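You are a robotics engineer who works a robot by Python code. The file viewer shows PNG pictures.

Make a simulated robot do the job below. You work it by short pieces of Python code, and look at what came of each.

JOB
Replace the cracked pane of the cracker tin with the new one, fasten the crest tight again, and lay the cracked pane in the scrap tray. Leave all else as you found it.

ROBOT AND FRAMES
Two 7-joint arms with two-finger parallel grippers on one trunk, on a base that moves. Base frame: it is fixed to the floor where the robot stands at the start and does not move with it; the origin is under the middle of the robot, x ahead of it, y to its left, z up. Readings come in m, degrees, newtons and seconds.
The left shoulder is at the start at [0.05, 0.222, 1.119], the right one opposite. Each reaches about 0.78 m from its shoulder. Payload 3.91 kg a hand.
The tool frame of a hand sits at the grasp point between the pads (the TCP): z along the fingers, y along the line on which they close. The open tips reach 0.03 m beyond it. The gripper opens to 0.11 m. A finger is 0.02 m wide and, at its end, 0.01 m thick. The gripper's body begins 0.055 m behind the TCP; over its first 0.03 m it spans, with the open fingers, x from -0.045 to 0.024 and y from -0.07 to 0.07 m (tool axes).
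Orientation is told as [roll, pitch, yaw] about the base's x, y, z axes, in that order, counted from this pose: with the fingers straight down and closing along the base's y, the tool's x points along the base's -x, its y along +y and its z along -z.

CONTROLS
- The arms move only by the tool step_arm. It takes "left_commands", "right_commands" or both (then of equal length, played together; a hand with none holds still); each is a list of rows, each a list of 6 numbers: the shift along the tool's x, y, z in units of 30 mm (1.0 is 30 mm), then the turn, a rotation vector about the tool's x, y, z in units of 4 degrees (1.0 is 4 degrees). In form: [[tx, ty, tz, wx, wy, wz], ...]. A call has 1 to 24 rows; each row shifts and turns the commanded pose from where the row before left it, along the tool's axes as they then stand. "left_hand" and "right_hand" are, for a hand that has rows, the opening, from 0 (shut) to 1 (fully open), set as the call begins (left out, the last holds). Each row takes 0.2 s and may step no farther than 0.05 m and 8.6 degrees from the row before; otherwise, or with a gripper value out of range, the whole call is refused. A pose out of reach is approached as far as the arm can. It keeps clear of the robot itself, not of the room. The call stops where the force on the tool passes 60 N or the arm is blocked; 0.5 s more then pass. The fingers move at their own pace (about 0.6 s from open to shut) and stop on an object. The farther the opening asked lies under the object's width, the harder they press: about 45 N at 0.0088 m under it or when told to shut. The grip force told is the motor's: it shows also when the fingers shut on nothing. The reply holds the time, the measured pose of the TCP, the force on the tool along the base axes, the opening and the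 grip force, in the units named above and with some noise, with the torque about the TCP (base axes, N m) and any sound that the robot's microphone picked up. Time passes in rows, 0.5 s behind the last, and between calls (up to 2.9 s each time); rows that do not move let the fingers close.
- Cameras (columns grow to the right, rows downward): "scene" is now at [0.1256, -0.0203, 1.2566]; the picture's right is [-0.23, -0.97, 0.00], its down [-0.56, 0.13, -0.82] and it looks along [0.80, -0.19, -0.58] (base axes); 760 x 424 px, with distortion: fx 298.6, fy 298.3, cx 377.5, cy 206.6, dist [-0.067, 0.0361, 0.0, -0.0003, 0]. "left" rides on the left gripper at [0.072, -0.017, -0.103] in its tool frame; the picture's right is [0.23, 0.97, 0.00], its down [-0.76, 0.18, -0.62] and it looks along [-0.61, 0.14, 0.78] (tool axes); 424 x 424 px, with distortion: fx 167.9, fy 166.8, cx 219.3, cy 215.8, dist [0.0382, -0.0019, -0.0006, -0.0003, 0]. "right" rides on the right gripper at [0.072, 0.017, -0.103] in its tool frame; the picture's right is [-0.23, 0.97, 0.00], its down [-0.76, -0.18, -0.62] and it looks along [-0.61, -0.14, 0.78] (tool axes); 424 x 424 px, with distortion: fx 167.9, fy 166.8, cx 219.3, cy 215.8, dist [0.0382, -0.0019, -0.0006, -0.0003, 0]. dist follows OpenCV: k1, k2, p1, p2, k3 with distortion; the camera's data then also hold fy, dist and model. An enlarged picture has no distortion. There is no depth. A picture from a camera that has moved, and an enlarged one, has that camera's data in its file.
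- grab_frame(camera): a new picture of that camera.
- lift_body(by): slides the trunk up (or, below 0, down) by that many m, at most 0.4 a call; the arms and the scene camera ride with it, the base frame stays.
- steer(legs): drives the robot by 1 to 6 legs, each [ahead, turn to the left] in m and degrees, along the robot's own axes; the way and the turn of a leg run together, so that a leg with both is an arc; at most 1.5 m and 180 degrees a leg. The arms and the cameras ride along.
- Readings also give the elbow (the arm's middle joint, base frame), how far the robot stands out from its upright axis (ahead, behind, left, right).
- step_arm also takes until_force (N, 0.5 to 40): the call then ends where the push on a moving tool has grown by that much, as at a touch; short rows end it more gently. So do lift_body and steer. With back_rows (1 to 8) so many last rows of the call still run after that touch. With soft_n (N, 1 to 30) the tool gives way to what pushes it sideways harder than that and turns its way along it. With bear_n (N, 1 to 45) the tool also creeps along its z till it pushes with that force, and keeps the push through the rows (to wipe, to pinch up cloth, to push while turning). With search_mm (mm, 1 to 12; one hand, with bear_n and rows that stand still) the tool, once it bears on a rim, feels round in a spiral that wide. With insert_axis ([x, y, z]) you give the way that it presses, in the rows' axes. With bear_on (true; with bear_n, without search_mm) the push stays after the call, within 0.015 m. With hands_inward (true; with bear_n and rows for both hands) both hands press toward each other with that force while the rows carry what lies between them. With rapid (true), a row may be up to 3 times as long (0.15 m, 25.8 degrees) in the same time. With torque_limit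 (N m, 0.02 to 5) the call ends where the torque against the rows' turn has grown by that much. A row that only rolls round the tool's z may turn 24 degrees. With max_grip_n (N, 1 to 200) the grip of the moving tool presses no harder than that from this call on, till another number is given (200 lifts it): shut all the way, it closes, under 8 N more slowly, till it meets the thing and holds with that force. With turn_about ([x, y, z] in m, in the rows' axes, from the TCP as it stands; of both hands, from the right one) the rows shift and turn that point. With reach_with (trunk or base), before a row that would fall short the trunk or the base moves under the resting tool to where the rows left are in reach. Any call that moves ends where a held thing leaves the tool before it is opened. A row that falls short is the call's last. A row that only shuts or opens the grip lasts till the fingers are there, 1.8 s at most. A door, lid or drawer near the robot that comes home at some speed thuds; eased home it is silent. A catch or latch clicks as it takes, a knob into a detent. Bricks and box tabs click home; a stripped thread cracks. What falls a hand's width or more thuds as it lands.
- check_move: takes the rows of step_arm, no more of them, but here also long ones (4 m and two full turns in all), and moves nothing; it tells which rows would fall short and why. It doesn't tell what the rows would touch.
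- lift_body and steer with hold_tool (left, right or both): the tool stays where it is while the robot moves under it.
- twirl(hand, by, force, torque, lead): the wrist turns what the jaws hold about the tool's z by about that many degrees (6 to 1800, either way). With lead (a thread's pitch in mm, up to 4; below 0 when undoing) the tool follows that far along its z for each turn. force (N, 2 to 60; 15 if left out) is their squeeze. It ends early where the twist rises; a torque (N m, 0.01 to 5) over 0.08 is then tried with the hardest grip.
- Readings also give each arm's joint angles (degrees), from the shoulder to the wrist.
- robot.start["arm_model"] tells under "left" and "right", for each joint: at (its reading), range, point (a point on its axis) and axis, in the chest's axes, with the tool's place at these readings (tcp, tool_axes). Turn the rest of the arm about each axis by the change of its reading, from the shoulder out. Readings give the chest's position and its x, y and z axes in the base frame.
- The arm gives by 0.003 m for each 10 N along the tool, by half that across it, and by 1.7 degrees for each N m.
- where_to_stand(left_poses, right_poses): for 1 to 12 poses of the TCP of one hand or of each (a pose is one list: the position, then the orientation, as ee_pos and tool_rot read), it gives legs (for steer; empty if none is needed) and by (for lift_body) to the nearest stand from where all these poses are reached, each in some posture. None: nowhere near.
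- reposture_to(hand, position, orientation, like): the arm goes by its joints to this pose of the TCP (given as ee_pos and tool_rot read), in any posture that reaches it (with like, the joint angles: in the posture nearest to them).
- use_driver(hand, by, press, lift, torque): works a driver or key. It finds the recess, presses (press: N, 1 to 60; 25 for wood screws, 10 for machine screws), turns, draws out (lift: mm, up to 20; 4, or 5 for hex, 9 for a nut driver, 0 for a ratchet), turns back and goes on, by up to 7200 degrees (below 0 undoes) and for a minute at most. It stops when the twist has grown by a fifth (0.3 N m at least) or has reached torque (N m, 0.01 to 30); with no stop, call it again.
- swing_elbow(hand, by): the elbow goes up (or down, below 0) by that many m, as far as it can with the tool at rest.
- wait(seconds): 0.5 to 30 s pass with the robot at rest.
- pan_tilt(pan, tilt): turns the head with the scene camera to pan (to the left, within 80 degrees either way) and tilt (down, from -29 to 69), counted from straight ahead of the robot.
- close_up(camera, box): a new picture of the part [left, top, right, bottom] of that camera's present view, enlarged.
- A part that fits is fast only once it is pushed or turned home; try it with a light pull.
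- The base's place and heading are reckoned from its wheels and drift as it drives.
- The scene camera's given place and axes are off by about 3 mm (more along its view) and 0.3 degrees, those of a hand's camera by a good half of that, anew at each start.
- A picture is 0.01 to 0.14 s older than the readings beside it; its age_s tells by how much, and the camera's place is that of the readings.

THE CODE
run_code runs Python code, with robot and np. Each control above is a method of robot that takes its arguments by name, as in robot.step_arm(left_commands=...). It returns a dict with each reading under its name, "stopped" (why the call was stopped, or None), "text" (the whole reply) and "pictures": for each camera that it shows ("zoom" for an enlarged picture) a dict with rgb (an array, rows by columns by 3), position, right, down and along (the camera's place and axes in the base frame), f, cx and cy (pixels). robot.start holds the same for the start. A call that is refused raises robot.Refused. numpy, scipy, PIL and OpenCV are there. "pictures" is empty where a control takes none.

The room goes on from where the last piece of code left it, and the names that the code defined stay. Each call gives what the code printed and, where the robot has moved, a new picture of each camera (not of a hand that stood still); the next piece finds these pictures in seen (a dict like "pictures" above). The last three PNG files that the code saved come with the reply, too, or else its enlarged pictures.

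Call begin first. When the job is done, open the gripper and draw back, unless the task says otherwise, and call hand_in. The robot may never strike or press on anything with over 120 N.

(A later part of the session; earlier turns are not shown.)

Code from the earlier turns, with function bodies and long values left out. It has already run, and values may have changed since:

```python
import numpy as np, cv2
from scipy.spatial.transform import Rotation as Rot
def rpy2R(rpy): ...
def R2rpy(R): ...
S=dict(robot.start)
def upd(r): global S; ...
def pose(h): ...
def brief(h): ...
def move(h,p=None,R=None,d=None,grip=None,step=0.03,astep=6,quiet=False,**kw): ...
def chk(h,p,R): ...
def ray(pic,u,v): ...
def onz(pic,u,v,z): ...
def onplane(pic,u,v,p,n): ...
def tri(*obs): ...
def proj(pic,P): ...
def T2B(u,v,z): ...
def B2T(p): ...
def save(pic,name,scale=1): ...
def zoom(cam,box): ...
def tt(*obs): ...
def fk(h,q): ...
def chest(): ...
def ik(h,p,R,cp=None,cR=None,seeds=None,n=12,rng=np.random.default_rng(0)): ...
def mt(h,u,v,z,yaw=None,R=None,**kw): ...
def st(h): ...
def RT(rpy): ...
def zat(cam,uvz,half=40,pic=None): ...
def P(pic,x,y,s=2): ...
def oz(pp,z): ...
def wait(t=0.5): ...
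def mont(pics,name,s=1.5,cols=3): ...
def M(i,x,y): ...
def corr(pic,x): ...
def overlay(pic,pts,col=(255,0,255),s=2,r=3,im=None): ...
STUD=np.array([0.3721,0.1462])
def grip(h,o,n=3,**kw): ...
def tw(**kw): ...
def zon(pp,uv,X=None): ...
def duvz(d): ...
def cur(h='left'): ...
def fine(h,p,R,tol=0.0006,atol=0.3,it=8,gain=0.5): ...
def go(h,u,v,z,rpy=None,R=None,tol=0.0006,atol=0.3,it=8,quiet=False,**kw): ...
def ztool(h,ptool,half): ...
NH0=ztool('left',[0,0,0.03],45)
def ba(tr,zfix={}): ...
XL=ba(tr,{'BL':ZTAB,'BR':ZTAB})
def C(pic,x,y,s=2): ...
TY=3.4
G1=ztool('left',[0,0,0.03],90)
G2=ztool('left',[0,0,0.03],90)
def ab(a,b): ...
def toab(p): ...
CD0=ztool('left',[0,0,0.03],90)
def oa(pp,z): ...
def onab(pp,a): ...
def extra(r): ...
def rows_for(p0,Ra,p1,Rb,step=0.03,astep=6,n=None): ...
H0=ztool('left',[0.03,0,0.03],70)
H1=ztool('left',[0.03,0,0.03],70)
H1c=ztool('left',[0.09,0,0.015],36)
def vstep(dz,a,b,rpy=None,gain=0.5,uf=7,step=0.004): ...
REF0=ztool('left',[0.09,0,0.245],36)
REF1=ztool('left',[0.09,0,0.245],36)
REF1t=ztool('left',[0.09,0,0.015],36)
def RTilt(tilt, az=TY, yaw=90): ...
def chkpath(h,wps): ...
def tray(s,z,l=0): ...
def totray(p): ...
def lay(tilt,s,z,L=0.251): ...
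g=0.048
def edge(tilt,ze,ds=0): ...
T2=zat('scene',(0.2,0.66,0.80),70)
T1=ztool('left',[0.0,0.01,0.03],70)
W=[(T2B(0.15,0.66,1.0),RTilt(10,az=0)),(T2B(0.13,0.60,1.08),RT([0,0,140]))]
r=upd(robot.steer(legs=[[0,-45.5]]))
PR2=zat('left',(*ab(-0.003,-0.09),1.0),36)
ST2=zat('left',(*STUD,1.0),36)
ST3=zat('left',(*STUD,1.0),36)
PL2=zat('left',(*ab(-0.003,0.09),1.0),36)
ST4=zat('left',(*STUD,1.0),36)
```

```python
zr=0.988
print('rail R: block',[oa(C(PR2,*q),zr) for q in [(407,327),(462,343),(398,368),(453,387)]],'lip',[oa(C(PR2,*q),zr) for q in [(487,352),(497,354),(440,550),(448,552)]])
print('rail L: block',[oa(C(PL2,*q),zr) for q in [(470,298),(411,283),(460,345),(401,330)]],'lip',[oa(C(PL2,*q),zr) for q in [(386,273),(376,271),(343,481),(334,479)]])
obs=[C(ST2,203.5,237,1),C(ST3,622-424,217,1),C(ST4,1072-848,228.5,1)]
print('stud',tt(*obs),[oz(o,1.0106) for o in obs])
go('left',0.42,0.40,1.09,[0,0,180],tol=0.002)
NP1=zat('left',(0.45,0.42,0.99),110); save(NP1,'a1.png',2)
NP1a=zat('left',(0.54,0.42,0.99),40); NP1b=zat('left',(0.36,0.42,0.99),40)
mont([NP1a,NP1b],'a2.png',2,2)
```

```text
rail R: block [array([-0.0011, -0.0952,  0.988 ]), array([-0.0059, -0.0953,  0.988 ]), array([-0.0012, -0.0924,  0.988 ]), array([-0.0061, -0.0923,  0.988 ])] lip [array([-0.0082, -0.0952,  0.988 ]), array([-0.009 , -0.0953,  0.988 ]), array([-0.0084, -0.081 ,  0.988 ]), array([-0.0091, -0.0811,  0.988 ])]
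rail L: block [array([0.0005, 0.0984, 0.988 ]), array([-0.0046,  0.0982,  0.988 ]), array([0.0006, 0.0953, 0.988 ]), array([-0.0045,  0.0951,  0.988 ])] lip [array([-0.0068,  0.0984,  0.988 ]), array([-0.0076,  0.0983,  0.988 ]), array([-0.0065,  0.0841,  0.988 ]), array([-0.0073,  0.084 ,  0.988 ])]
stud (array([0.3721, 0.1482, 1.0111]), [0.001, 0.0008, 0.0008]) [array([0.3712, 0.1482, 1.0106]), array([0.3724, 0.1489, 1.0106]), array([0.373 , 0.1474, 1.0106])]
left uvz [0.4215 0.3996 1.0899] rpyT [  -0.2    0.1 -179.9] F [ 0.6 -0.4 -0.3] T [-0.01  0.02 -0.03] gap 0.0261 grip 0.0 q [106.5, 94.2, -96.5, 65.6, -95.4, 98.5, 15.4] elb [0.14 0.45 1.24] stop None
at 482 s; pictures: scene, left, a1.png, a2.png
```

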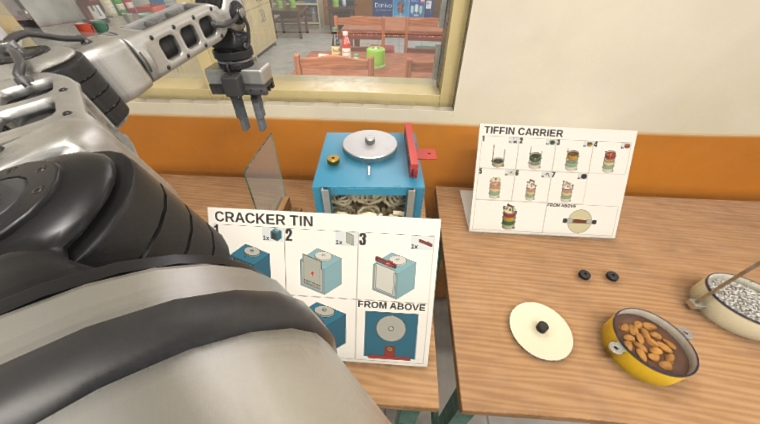

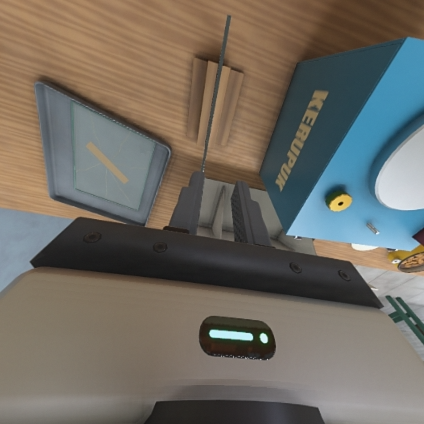

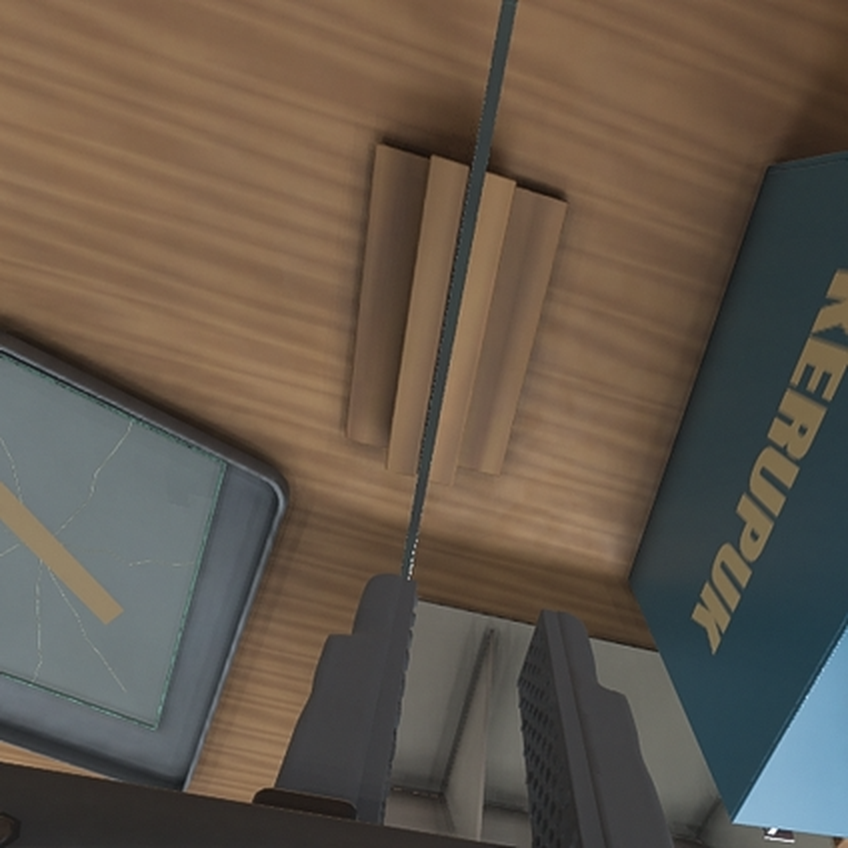

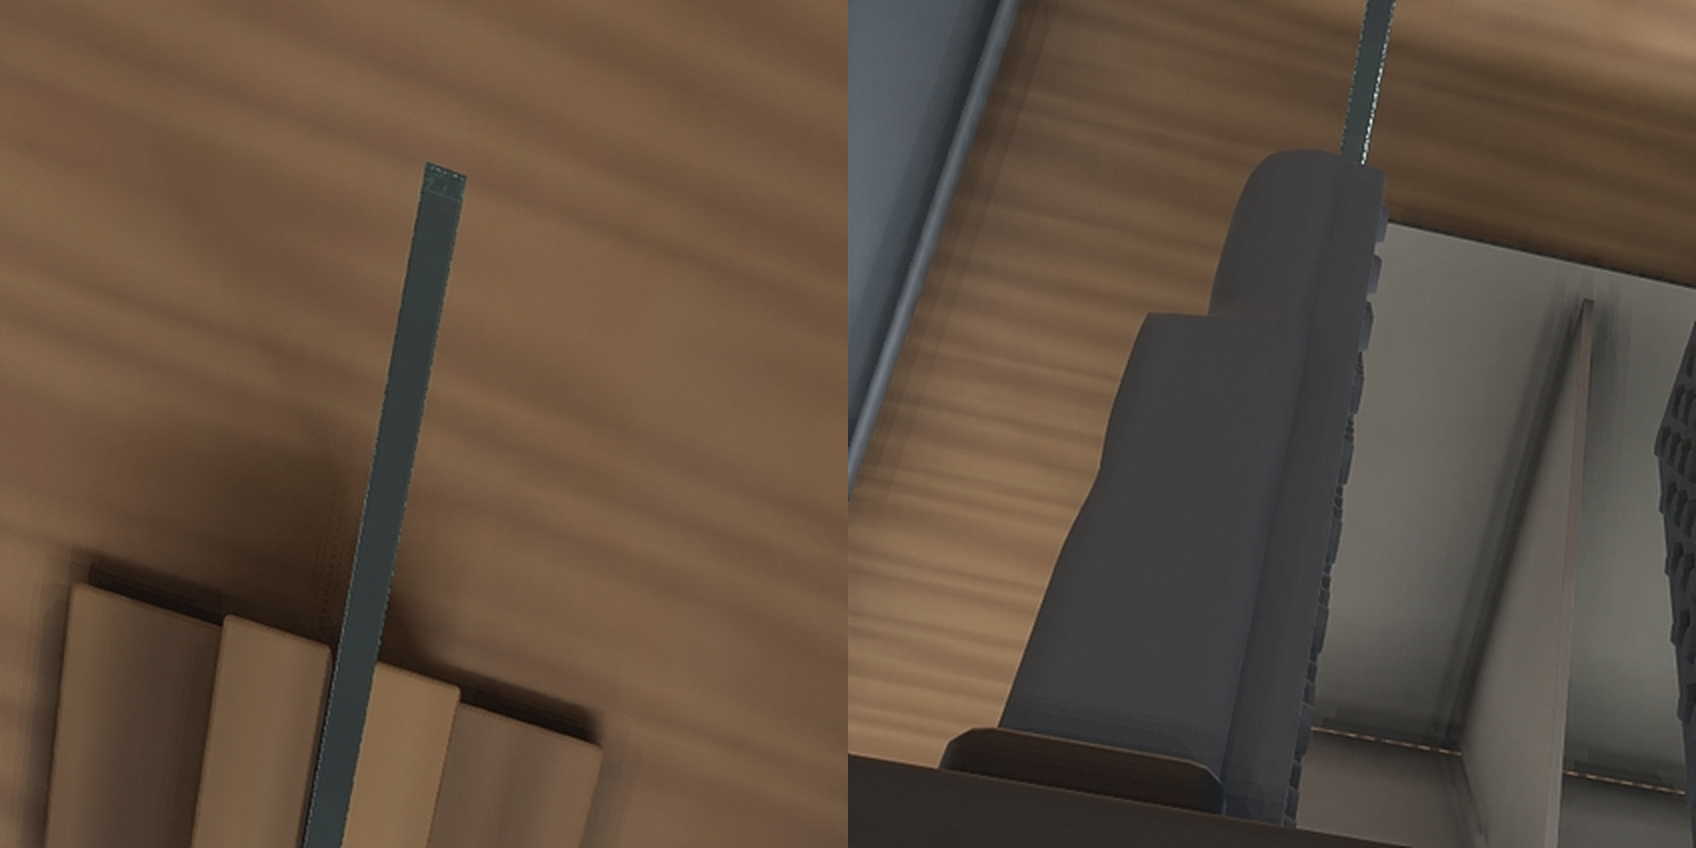

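```python
TO=ab(-0.0008,0.0016); STUD=np.array([0.3717,0.1480]); print(TO)
go('left',0.41,0.45,1.09,[0,0,215],tol=0.002)
NP2a=zat('left',(0.535,0.42,0.99),40); NP2b=zat('left',(0.355,0.417,0.99),40)
mont([NP2a,NP2b],'a1.png',2,2)
go('left',0.43,0.40,1.09,[0,0,110],tol=0.002)
NP3a=zat('left',(0.535,0.42,0.99),40); NP3b=zat('left',(0.355,0.417,0.99),40)
mont([NP3a,NP3b],'a2.png',2,2)
```

```text
[0.3255 0.1447]
left uvz [0.4094 0.4506 1.0887] rpyT [   0.2    0.  -145.2] F [ 0.6  0.4 -1.2] T [-0.03  0.01  0.04] gap 0.0261 grip 0.0 q [104.7, 98.2, -92.7, 62.1, -97.3, 99.3, 42.4] elb [0.13 0.47 1.24] stop None
left uvz [0.4305 0.3988 1.0902] rpyT [ -0.    0.1 110. ] F [-1.1  0.7  0.1] T [-0.02  0.03 -0.01] gap 0.0261 grip 0.1 q [95.8, 91.9, -87.3, 61.4, -94.2, 97.3, -56.5] elb [0.15 0.45 1.24] stop None
at 492 s; pictures: scene, left, a1.png, a2.png
```

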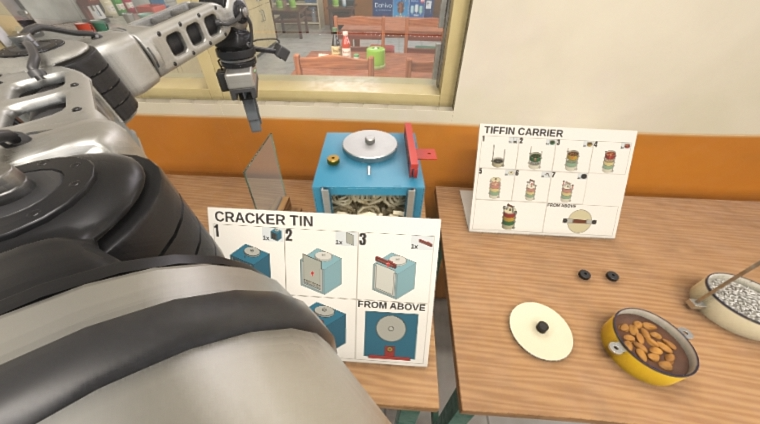

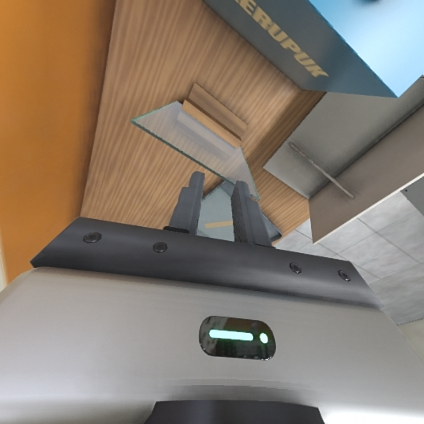

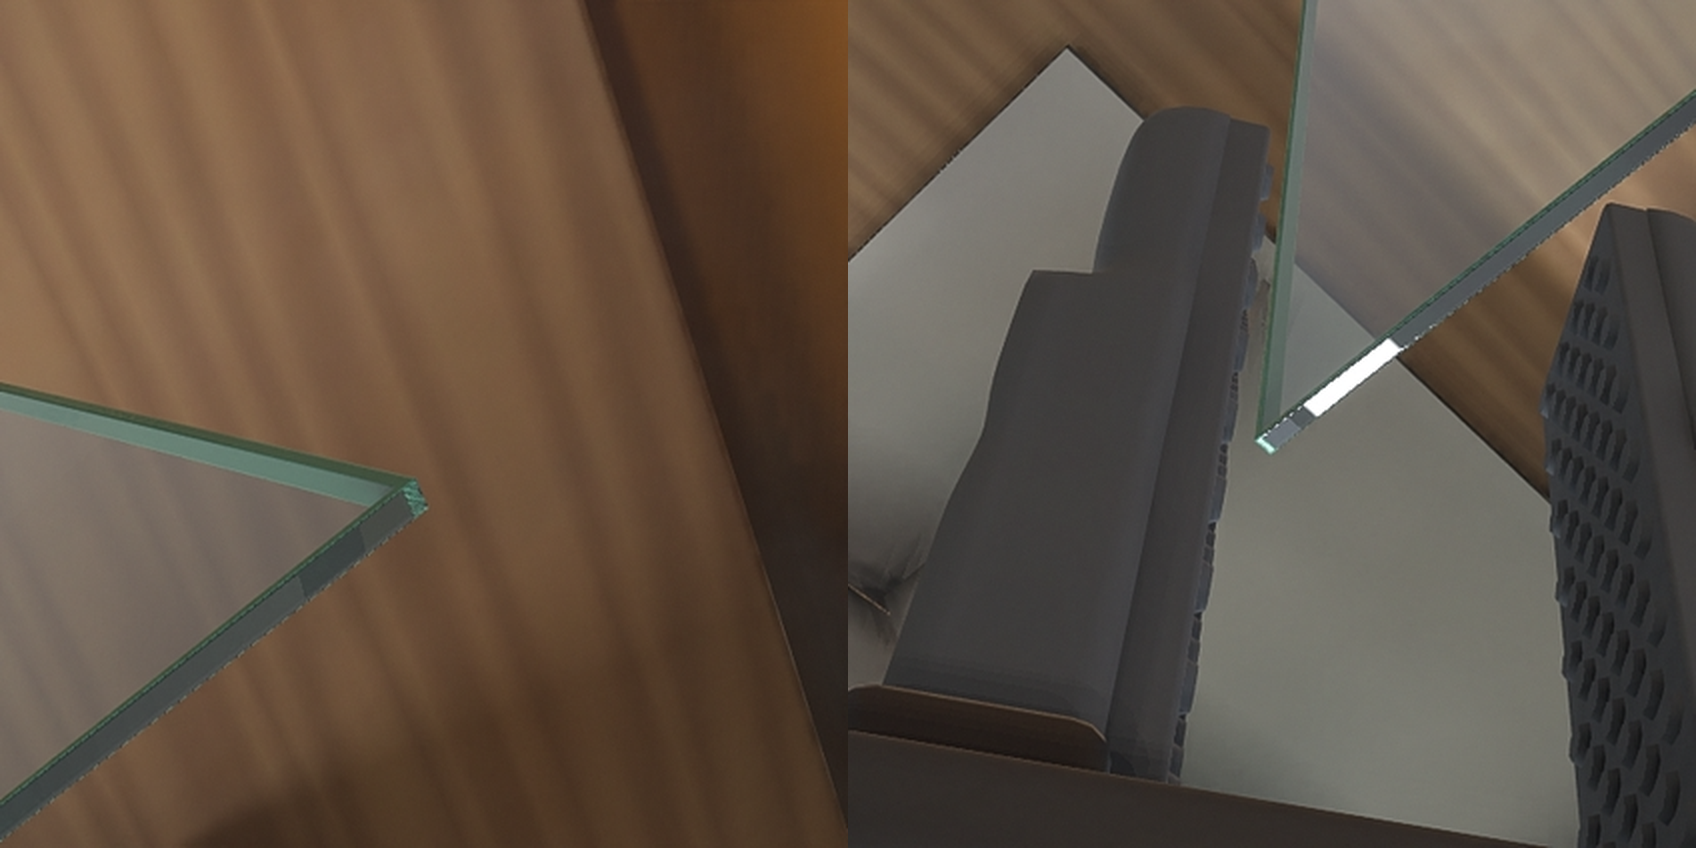

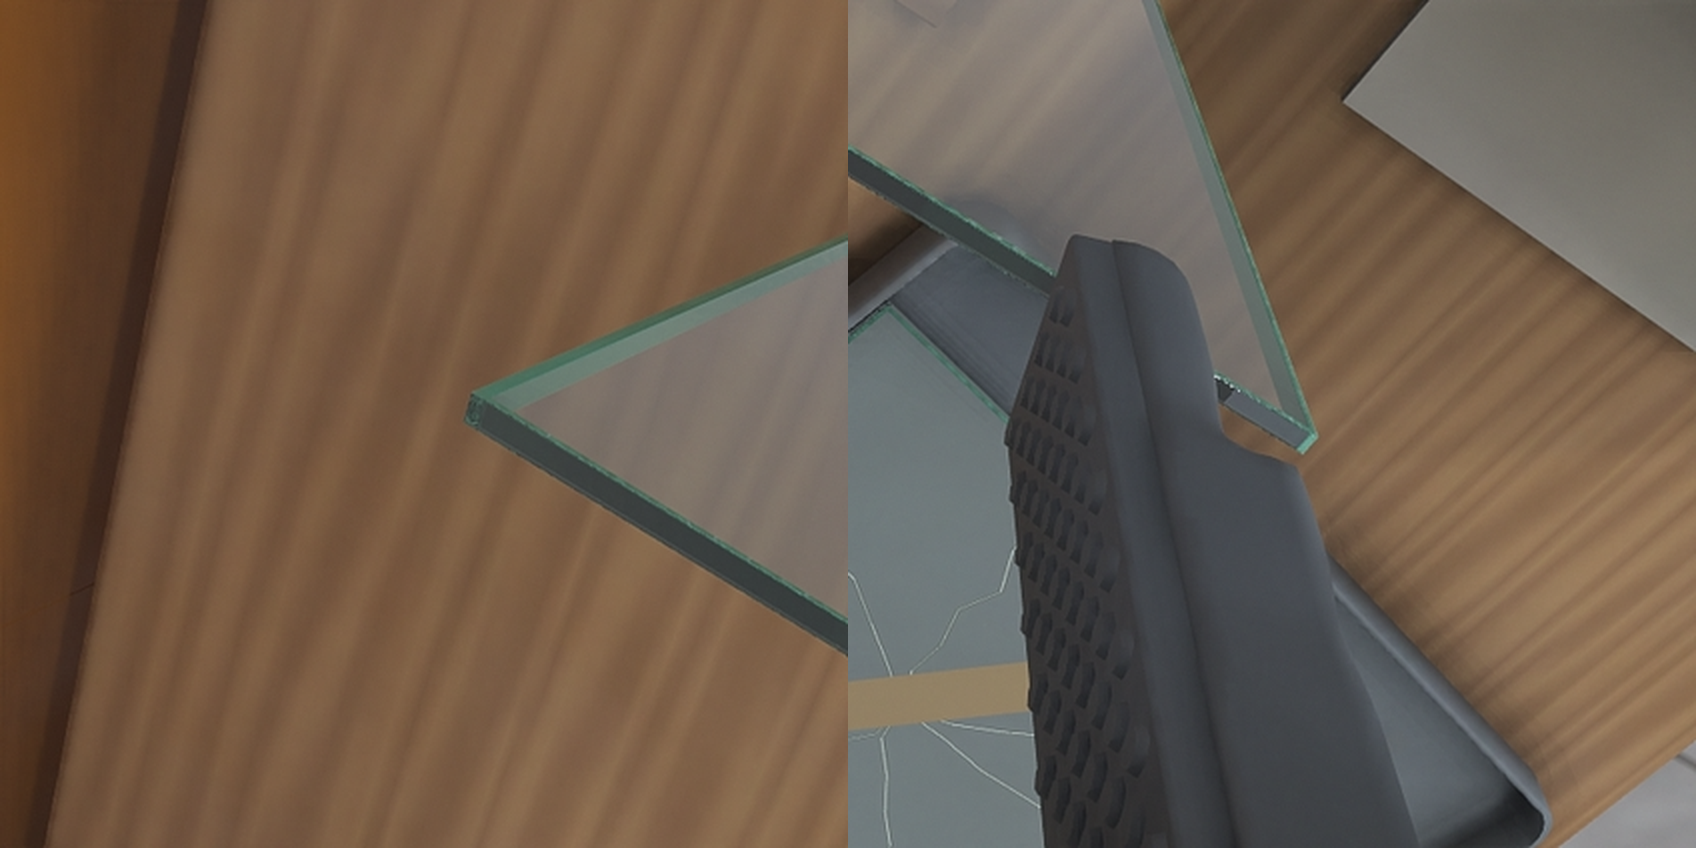

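```python
f,ef=tt(C(NP1a,447,168),C(NP2a,423,494),C(NP3a,467,408)); n,en=tt(C(NP2b,1263-848,447),C(NP3b,1311-848,445))
print(f,ef,n,en,np.linalg.norm(f-n))
NC=(f+n)/2; NY=np.degrees(np.arctan2(f[1]-n[1],f[0]-n[0])); print(NC,NY)
print('lean check',oz(C(NP1a,345,700),0.80),oz(C(NP1a,330,655),0.80),oz(C(NP1a,378,662),0.80))
zg=NC[2]+0.0105
W=[(T2B(NC[0],NC[1],zg),RT([0,0,180+NY])),(T2B(NC[0],NC[1],1.13),RT([0,0,180+NY])),(T2B(0.42,0.37,1.265),RT([0,0,180])),(T2B(0.39,0.32,1.265),RT([0,0,100])),(T2B(0.355,0.22,1.265),RT([0,0,93.4])),(T2B(*ab(-0.003,0),1.265),RT([0,0,93.4]))]
chkpath('left',W)
```

```text
[0.531  0.4158 0.9942] [0.0002, 0.0008, 0.001] [0.3513 0.4158 0.9935] [0.0008, 0.0008] 0.17974310815754418
[0.4412 0.4158 0.9939] 0.016316600055996087
lean check [0.5072 0.4181 0.8   ] [0.512  0.4217 0.8   ] [0.513  0.4139 0.8   ]
every row is in reach
at 492 s; pictures: scene
```

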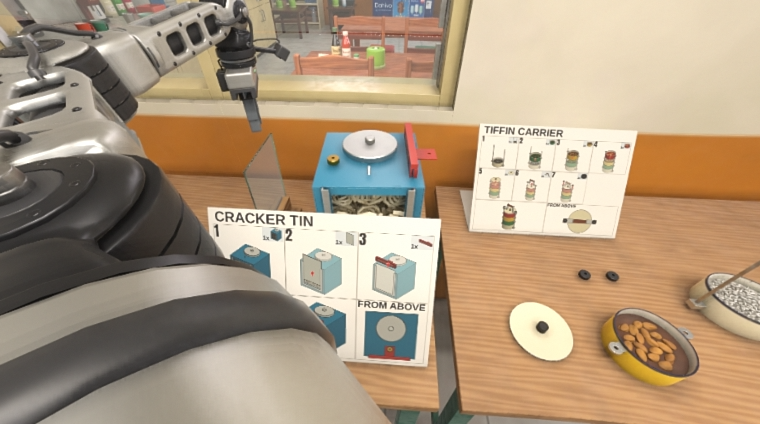

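```python
go('left',NC[0],NC[1],1.05,[0,0,180+NY],tol=0.0008,grip=0.022/0.11)
r=move('left',p=T2B(NC[0],NC[1],1.007),step=0.004,until_force=4,quiet=True); assert not r['stopped']
go('left',NC[0],NC[1],1.006,[0,0,180+NY],tol=0.0005,atol=0.2,it=12)
def totool(pp,coord,val):
    pic=pp[0]; p,R=pic['tcp']; n=R[:,coord]
    return R.T@(onplane(*pp,p+val*n,n)-p)
K0=ztool('left',[0.03,0,0.03],70); K0c=ztool('left',[0.09,0,0.015],36)
mont([K0,K0c],'a1.png',2,2)
print('old corner',totool(C(H1c,384,421),2,0.012),totool(C(H1c,455,444),2,0.012))
```

```text
left uvz [0.4416 0.4162 1.0498] rpyT [  -0.1    0.1 -179.9] F [-0.5 -0.4 -0.1] T [ 0.   -0.01 -0.01] gap 0.0219 grip 0.1 q [87.6, 90.5, -88.0, 55.6, -90.0, 89.7, 9.4] elb [0.15 0.44 1.24] stop None
left uvz [0.4414 0.4153 1.0048] rpyT [ -0.1   0.1 180. ] F [ 0.8  0.9 -0.1] T [0.01 0.02 0.03] gap 0.0219 grip 0.1 q [81.3, 89.5, -92.1, 54.3, -83.7, 81.2, 8.5] elb [0.16 0.44 1.24] stop None
old corner [ 0.0891 -0.001   0.012 ] [0.0891 0.0022 0.012 ]
at 507 s; pictures: scene, left, a1.png
```

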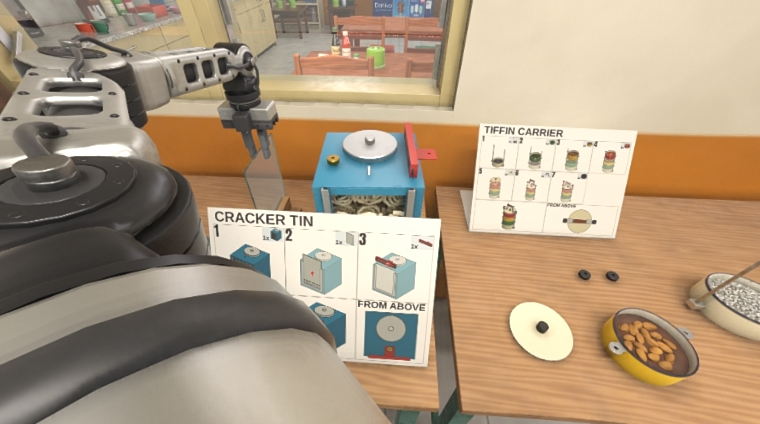

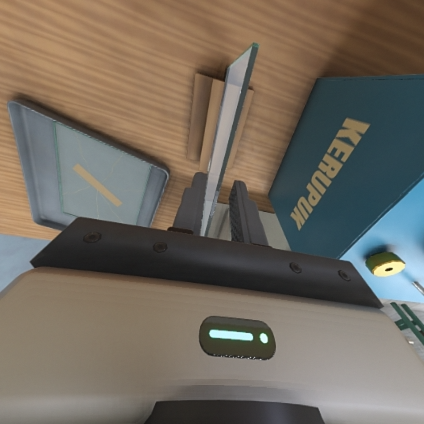

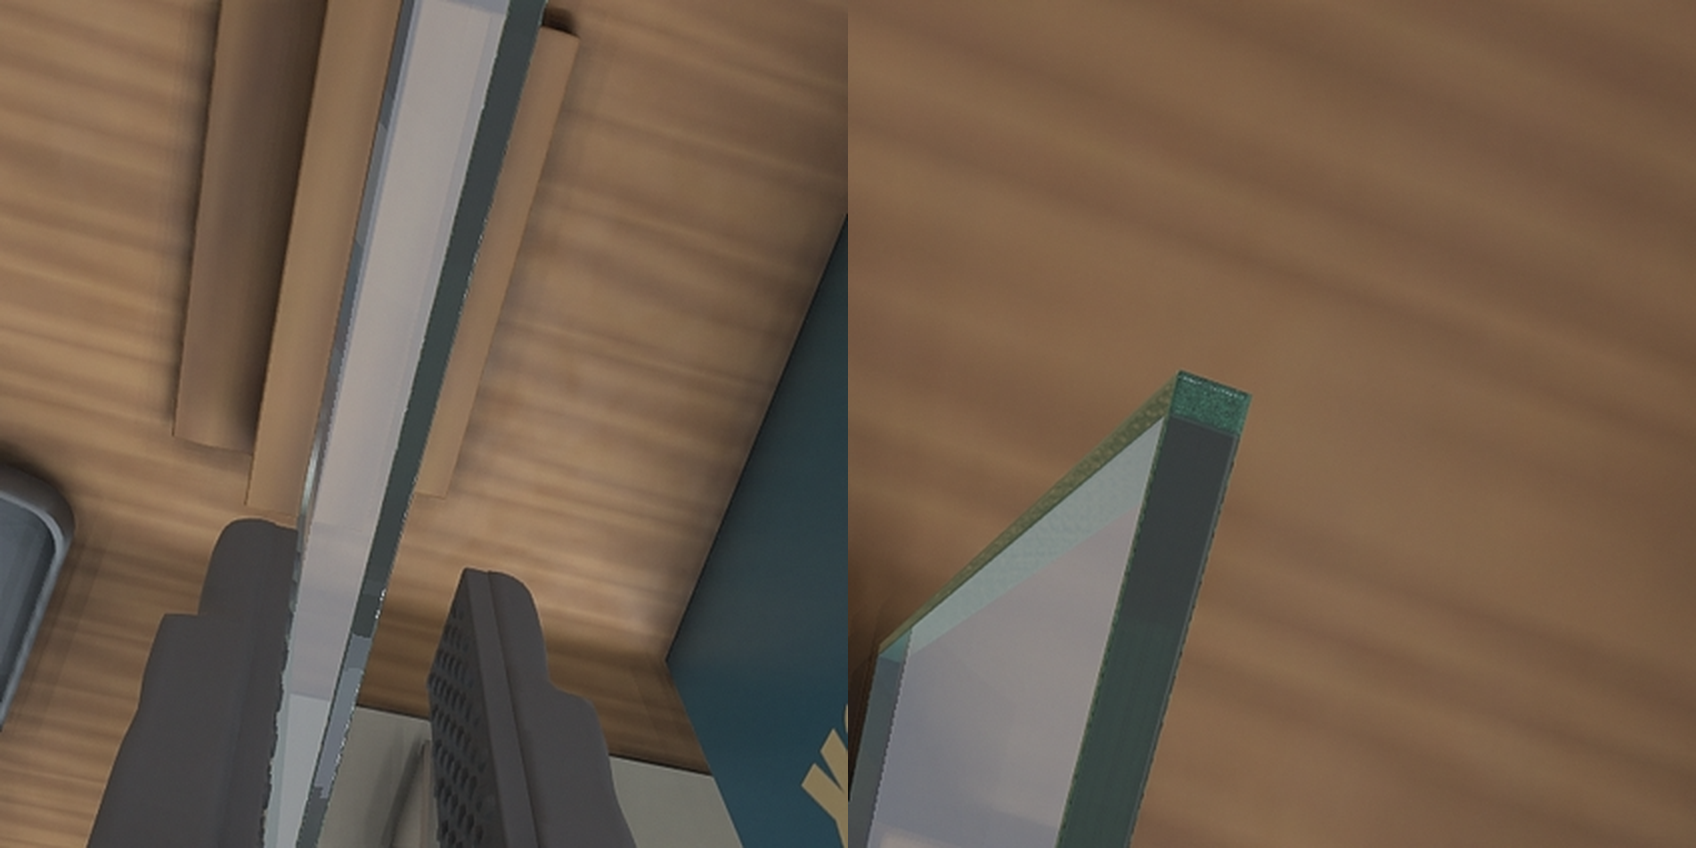

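```python
print('new top',totool(C(K0c,1180-848,371),2,0.0108),totool(C(K0c,1252-848,395),2,0.0108))
print('new bottom',totool(C(K0c,876-848,651),2,0.2508),totool(C(K0c,912-848,660),2,0.2508))
print('old top',totool(C(REF1,705,137),2,0.012),totool(C(REF1,776,161),2,0.012),'old bottom',totool(C(REF1,400,412),2,0.252),totool(C(REF1,424,420),2,0.252))
```

```text
new top [ 0.0899 -0.0035  0.0108] [ 0.0899 -0.0003  0.0108]
new bottom [ 0.0894 -0.0074  0.2508] [ 0.0896 -0.0025  0.2508]
old top [ 0.0901 -0.0027  0.012 ] [0.0901 0.0005 0.012 ] old bottom [ 0.09   -0.0032  0.252 ] [0.09   0.0002 0.252 ]
at 507 s; pictures: none, as the robot has not moved
```

```python
allp=dict(H0=H0,H1=H1,H1c=H1c,REF0=REF0,REF1=REF1,REF1t=REF1t,K0=K0,K0c=K0c,G1=G1,G2=G2,NH0=NH0,CD0=CD0)
for k,pic in allp.items():
    p,R=pic['tcp']; Cm=np.array([pic['right'],pic['down'],pic['along']]).T
    print(k,R.T@(pic['position']-p),Rot.from_matrix(R.T@Cm).as_euler('xyz',degrees=True),pic['f'],pic['cx'],pic['cy'])
def nrm(pic,x,y,s=2):
    _,u,v=P(pic,x,y,s); return np.array([(u-pic['cx'])/pic['f'],(v-pic['cy'])/pic['f']])
print(nrm(H1c,384,421),nrm(REF0,692,147),nrm(REF1,705,137),nrm(K0c,1180-848,371))
```

```text
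H0 [ 0.0738 -0.0176 -0.105 ] [-38.5806  -0.0776  76.8416] 512.0 185.7 391.0
H1 [ 0.0721 -0.0176 -0.1061] [-38.551    0.0696  76.9112] 511.7 185.8 399.7
H1c [ 0.0721 -0.0176 -0.1061] [-38.551    0.0696  76.9112] 1019.4 -33.6 1223.3
REF0 [ 0.072  -0.0188 -0.1062] [-38.4755  -0.085   76.7566] 1008.0 125.3 1075.7
REF1 [ 0.073  -0.0189 -0.1054] [-38.443   -0.0069  76.9009] 1006.9 131.3 1069.1
REF1t [ 0.073  -0.0189 -0.1054] [-38.443   -0.0069  76.9009] 1017.1 -50.7 1198.8
K0 [ 0.0733 -0.0177 -0.1058] [-38.6176   0.0667  76.8468] 512.0 185.7 393.9
K0c [ 0.0733 -0.0177 -0.1058] [-38.6176   0.0667  76.8468] 1018.2 -33.6 1205.5
G1 [ 0.0729 -0.0186 -0.1054] [-38.5863   0.1745  76.9132] 398.6 210.1 278.3
G2 [ 0.0719 -0.0176 -0.1032] [-38.5811   0.0973  76.8471] 398.6 212.5 278.3
NH0 [ 0.0726 -0.0143 -0.1056] [-38.5473  -0.0048  76.8758] 791.6 227.3 351.8
CD0 [ 0.0702 -0.0177 -0.1039] [-38.338    0.1724  76.9948] 398.8 210.2 280.7
[ 0.2211 -0.9938] [ 0.2187 -0.9945] [ 0.2194 -0.994 ] [ 0.1958 -1.002 ]
at 507 s; pictures: none, as the robot has not moved
```

```python
box=[222,10,292,80]
def corner_px(pic):
    im=np.array(pic['rgb']).astype(np.float32)
    return cv2.cvtColor(im,cv2.COLOR_RGB2GRAY), im[...,1]-im[...,0]
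CT=np.array([0.0722,-0.0173,-0.1035])
log=[]
for d in [(0,0,0),(0,0.001,0),(0,0.001,0),(0,0,0),(0,-0.001,0),(0,-0.001,0),(0,0.0005,0),(0,0.0005,0),(0,0.0005,0),(0,0,0.001),(0,0,-0.001)]:
    move('left',d=duvz(d),quiet=True); wait(0.6)
    pic=zoom('left',box); g_=corner_px(pic)[1]
    if not log:
        ref=g_[150:260,150:260].copy()
    res=cv2.matchTemplate(g_,ref,cv2.TM_CCOEFF_NORMED); _,mx,_,loc=cv2.minMaxLoc(res)
    p,R=pose('left')
    pc=onz(corr(pic,XL),loc[0]+55,loc[1]+55,0.994)
    log.append((np.array(d)*1000,B2T(p),B2T(pic['position']),np.array(loc),B2T(pc),mx))
for l in log: print(l[0],'tcp',np.round((l[1]-log[0][1])*1000,1),'cam',np.round((l[2]-log[0][2])*1000,1),'px',l[3]-log[0][3],'corner',np.round((l[4]-log[0][4])*1000,1),round(l[5],2))
save(pic,'a1.png',1)
```

```text
[0 0 0] tcp [0. 0. 0.] cam [0. 0. 0.] px [0 0] corner [0. 0. 0.] 1.0
[0. 1. 0.] tcp [-0.2  1.2  1.5] cam [0.4 1.1 0.3] px [13  3] corner [ 0.4 -0.2  0. ] 0.99
[0. 1. 0.] tcp [-0.4  2.2  1.6] cam [-1.9  1.6  0.5] px [26  5] corner [-1.7 -0.8  0. ] 0.98
[0 0 0] tcp [-0.4  2.1  1.6] cam [-1.8  1.5  0.5] px [25  5] corner [-1.6 -0.9  0. ] 0.99
[ 0. -1.  0.] tcp [-0.7  1.8  0.8] cam [-0.   2.1  0.7] px [12  3] corner [-0.1  0.9  0. ] 0.99
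[ 0. -1.  0.] tcp [-0.8  0.6  1.9] cam [-0.3 -0.3  1.1] px [-1  0] corner [-0.1 -0.5  0. ] 1.0
[0.  0.5 0. ] tcp [-0.7  0.7  1.9] cam [-0.3 -0.2  1.1] px [-1  0] corner [-0.2 -0.4  0. ] 1.0
[0.  0.5 0. ] tcp [1.5 1.3 0.5] cam [ 0.6  0.7 -1.7] px [ 5 12] corner [-0.5  0.   0. ] 0.99
[0.  0.5 0. ] tcp [1.5 1.4 0.4] cam [ 0.5  0.8 -1.8] px [ 6 12] corner [-0.5  0.1  0. ] 0.99
[0. 0. 1.] tcp [-0.1  1.2  3.3] cam [-0.3  2.5  0.4] px [15 17] corner [-0.9  0.9  0. ] 0.98
[ 0.  0. -1.] tcp [-0.7  2.9  0.9] cam [1.2 1.6 0.1] px [17 15] corner [ 0.7 -0.3  0. ] 0.97
at 518 s; pictures: scene, a1.png
```

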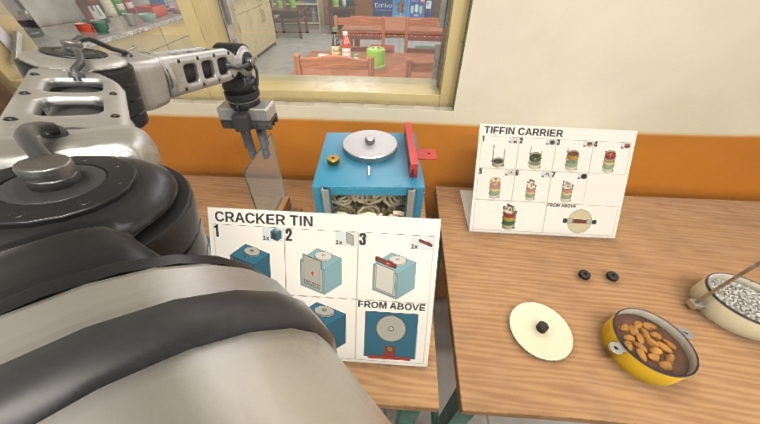

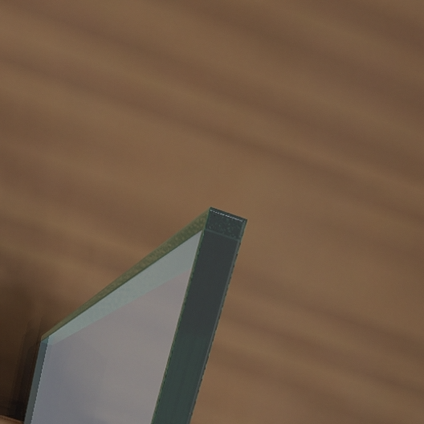

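```python
Cs=[];Ps=[]
for k,pic_ in allp.items():
    p,R=pic_['tcp']; Cs.append(R.T@np.array([pic_['right'],pic_['down'],pic_['along']]).T); Ps.append(R.T@(pic_['position']-p))
CR0=Rot.from_matrix(Cs).mean().as_matrix(); CP0=np.array([0.072,-0.017,-0.103])
CRt=CR0@Rot.from_rotvec(np.radians(XL[3:])).as_matrix(); CPt=CP0+CR0@(XL[:3]/1000)
print(CPt,np.mean(Ps,0))
def inhand(pic,x,y,zt,s=2,coord=2):
    n_=nrm(pic,x,y,s); d=CRt@np.array([n_[0],n_[1],1.]); return CPt+d*(zt-CPt[coord])/d[coord]
print('old top',inhand(REF1,705,137,0.012),inhand(REF1,776,161,0.012),'bottom',inhand(REF1,400,412,0.252))
print('new top',inhand(pic,210,207,0.012,1),inhand(pic,247,219,0.012,1),'bottom',inhand(pic,42,338,0.252,1))
grip('left',0.0,n=6,max_grip_n=50); wait(1); st('left'); print(S['left_mean force'])
K1=zoom('left',box); save(K1,'a1.png',2)
```

```text
[ 0.0718 -0.0158 -0.1052] [ 0.0725 -0.0178 -0.1053]
old top [ 0.0885 -0.0009  0.012 ] [0.0885 0.0022 0.012 ] bottom [ 0.0884 -0.0009  0.252 ]
new top [ 0.0881 -0.001   0.012 ] [0.0881 0.0021 0.012 ] bottom [ 0.0884 -0.0044  0.252 ]
left uvz [0.4407 0.4184 1.0057] rpyT [  -0.4    0.  -180. ] F [-0.2  1.3  0.3] T [0.22 0.01 0.04] gap 0.0027 grip 45.5 q [81.1, 89.4, -92.0, 53.9, -84.0, 81.3, 8.4] elb [0.16 0.44 1.24] stop None
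[0.0, 0.77, 0.48]
at 521 s; pictures: scene, left, a1.png
```

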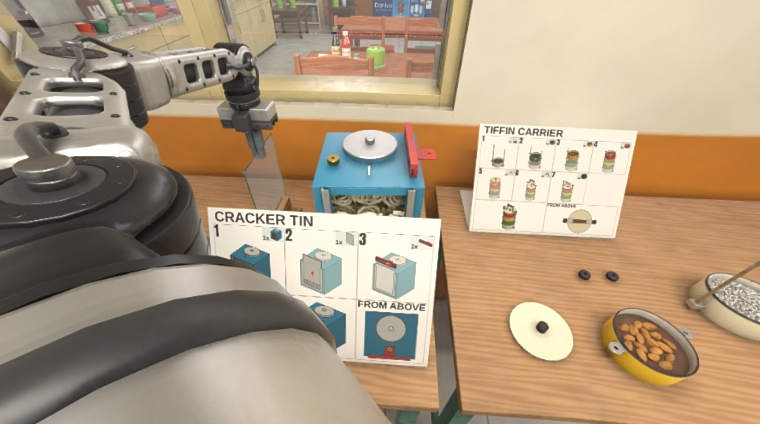

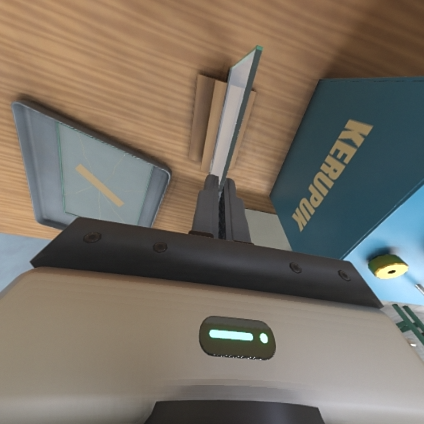

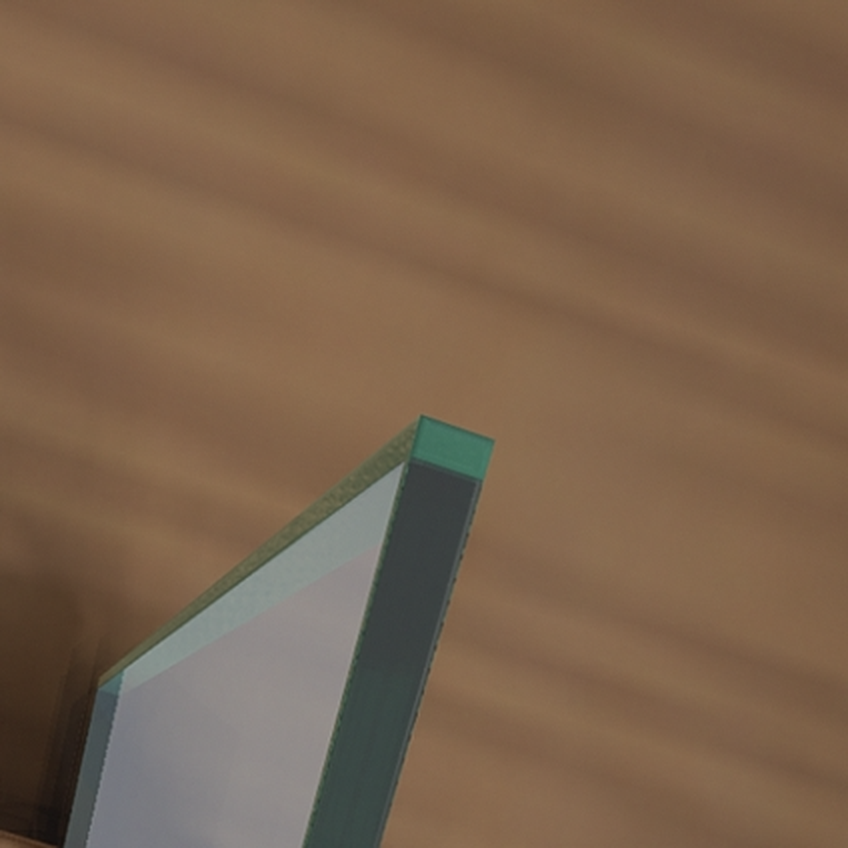

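```python
r=move('left',d=duvz([0,0.001,0.02]),step=0.003,until_force=8,quiet=True); wait(0.6); st('left'); print(S['left_mean force'])
assert not r['stopped']
r=move('left',d=[0,0,0.10],step=0.005,until_force=6,quiet=True); wait(0.6); st('left'); print(S['left_mean force'])
K2=zoom('left',box); save(K2,'a1.png',2)
Sz2=zat('scene',(0.44,0.42,0.95),70); save(Sz2,'a2.png',1.5)
```

```text
left uvz [0.4419 0.4197 1.0255] rpyT [  -0.1    0.  -180. ] F [-0.3  0.5 -3.5] T [0.08 0.04 0.  ] gap 0.0027 grip 45.5 q [83.1, 90.0, -89.2, 54.1, -86.5, 85.0, 8.2] elb [0.15 0.44 1.24] stop None
[-0.21, 0.31, -3.4]
left uvz [0.4416 0.4183 1.1267] rpyT [  0.   0. 180.] F [ 0.3  0.1 -2.6] T [ 0.03 -0.01  0.04] gap 0.0027 grip 45.5 q [93.6, 87.8, -75.3, 51.9, -101.5, 104.4, 6.8] elb [0.16 0.43 1.25] stop None
[0.3, 0.14, -3.15]
at 528 s; pictures: scene, left, a1.png, a2.png
```

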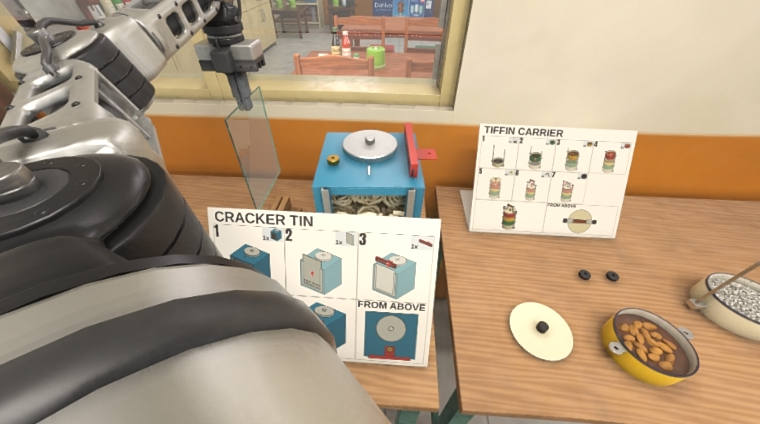

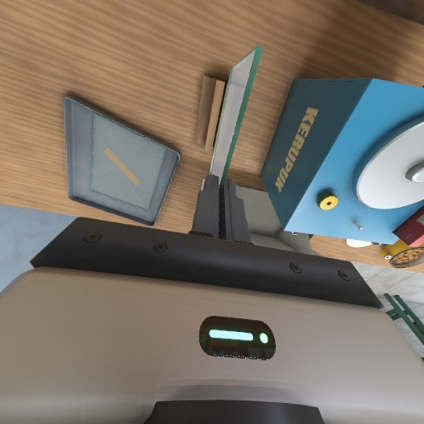

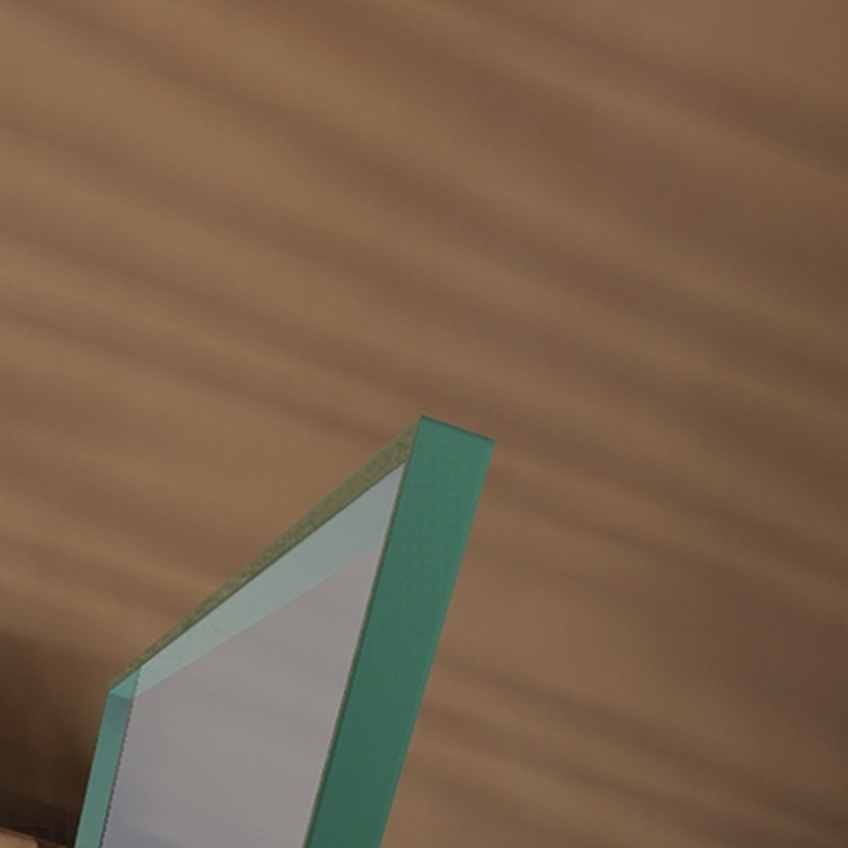

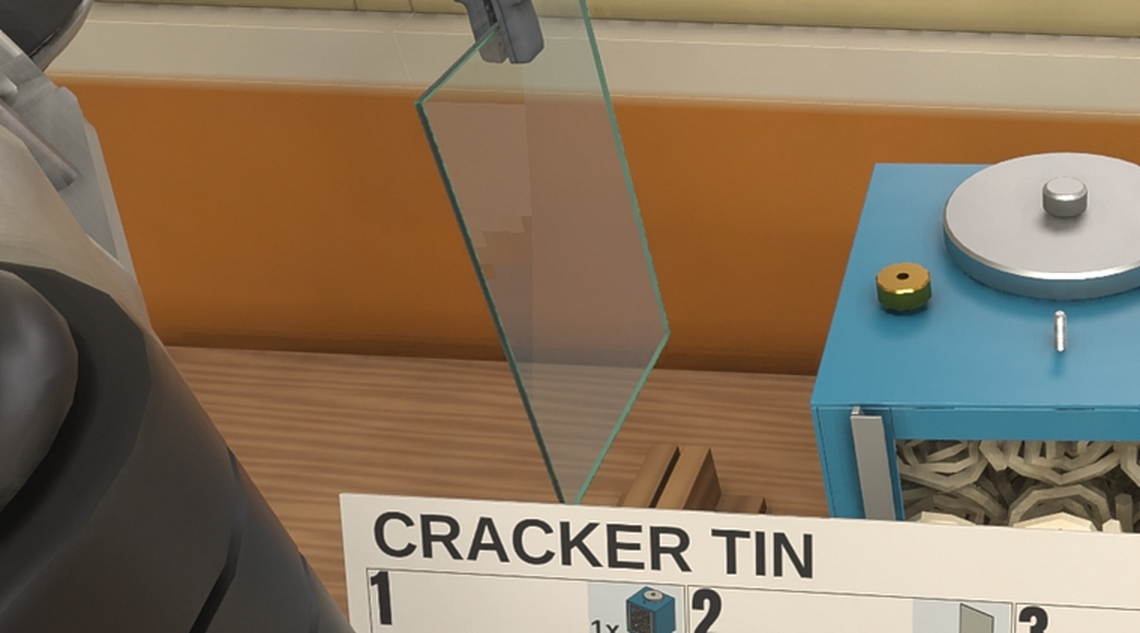

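```python
print('new top',inhand(K2,422,416,0.012),'bottom',inhand(K2,108,689,0.252))
W=[(T2B(0.42,0.38,1.27),RT([0,0,180])),(T2B(0.385,0.34,1.27),RT([0,0,100])),(T2B(0.345,0.25,1.268),RT([0,0,93.4])),(T2B(*ab(-0.005,0),1.265),RT([0,0,93.4]))]
if chkpath('left',W):
    for w in W:
        r=move('left',*w,step=0.012,astep=4,quiet=True); st('left'); assert not r['stopped']
    wait(1); st('left')
    I0=zoom('left',box); save(I0,'a1.png',2)
    Is=zat('scene',(*ab(0,0),1.0),36); save(Is,'a2.png',1.5)
```

```text
new top [ 0.088 -0.001  0.012] bottom [ 0.088  -0.0011  0.252 ]
left hand would fall short: row 8, 9, 10, 11, 12, 13, 14, 15, 16, 17, 18 (row 8: joint 3, 6 at its end (1 is at the shoulder); short by 0.008 m and 10.0 degrees; another posture of the arm reaches the last pose; with reach_with the robot looks for a place from which the rows are in reach)
at 528 s; pictures: scene
```

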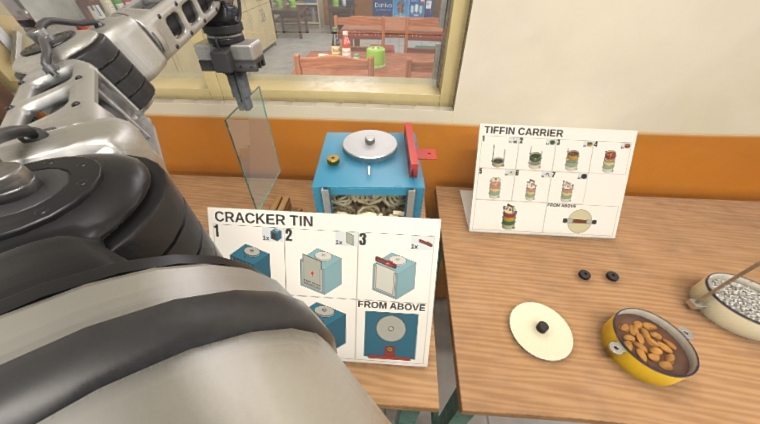

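```python
cands=[]
for zz in [1.265,1.258]:
  for W in ([(T2B(0.42,0.39,1.22),RT([0,0,110])),(T2B(0.40,0.37,zz),RT([0,0,93.4])),(T2B(0.35,0.28,zz),RT([0,0,93.4])),(T2B(*ab(-0.005,0),zz),RT([0,0,93.4]))],
            [(T2B(0.42,0.39,1.20),RT([0,0,93.4])),(T2B(0.36,0.38,1.22),RT([0,0,93.4])),(T2B(0.35,0.37,zz),RT([0,0,93.4])),(T2B(*ab(-0.005,0),zz),RT([0,0,93.4]))]):
    if chkpath('left',W): cands.append(W)
print(len(cands))
for p in [(0.36,0.30,1.265),(0.34,0.22,1.265),(0.323,0.145,1.265)]:
    print(p,ik('left',T2B(*p),RT([0,0,93.4]),seeds=[np.array([139,66,-112,83,-73,110,-25.]),np.array([-10,129,8,85,-52,90,-40.])]))
```

```text
left hand would fall short: row 9, 10, 11, 12, 13, 14, 15, 16, 17, 18, 19, 20, 21 (row 9: joint 1, 3, 6 at its end (1 is at the shoulder); short by 0.004 m and 1.0 degrees; another posture of the arm reaches the last pose; with reach_with the robot looks for a place from which the rows are in reach)
left hand would fall short: row 7, 8, 9, 10, 11, 12, 13, 14, 15, 16, 17, 18, 19, 20, 21, 22, 23 (row 7: joint 6 at its end (1 is at the shoulder); short by 0.005 m and 0.0 degrees; another posture of the arm reaches the last pose; with reach_with the robot looks for a place from which the rows are in reach)
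left hand would fall short: row 10, 11, 12, 13, 14, 15, 16, 17, 18, 19, 20 (row 10: joint 1, 3, 6 at its end (1 is at the shoulder); short by 0.009 m and 3.0 degrees; another posture of the arm reaches the last pose; with reach_with the robot looks for a place from which the rows are in reach)
left hand would fall short: row 7, 8, 9, 10, 11, 12, 13, 14, 15, 16, 17, 18, 19, 20, 21, 22, 23 (row 7: joint 6 at its end (1 is at the shoulder); short by 0.005 m and 0.0 degrees; another posture of the arm reaches the last pose; with reach_with the robot looks for a place from which the rows are in reach)
0
(0.36, 0.3, 1.265) [(np.float64(19.6), array([  8., 127., -13.,  78., -53.,  95., -60.]), array([0.097, 0.414, 1.42 ]))]
(0.34, 0.22, 1.265) [(np.float64(20.0), array([ -0., 127.,   2.,  85., -53.,  94., -46.]), array([0.114, 0.396, 1.421])), (np.float64(0.0), array([ 160.,   74., -135.,   85.,  -75.,  115.,  -35.]), array([0.163, 0.41 , 1.329]))]
(0.323, 0.145, 1.265) [(np.float64(19.0), array([-13., 128.,  19.,  86., -53.,  94., -34.]), array([0.138, 0.364, 1.421])), (np.float64(2.6), array([ 142.,   67., -117.,   86.,  -72.,  112.,  -24.]), array([0.184, 0.37 , 1.339]))]
at 528 s; pictures: scene
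```

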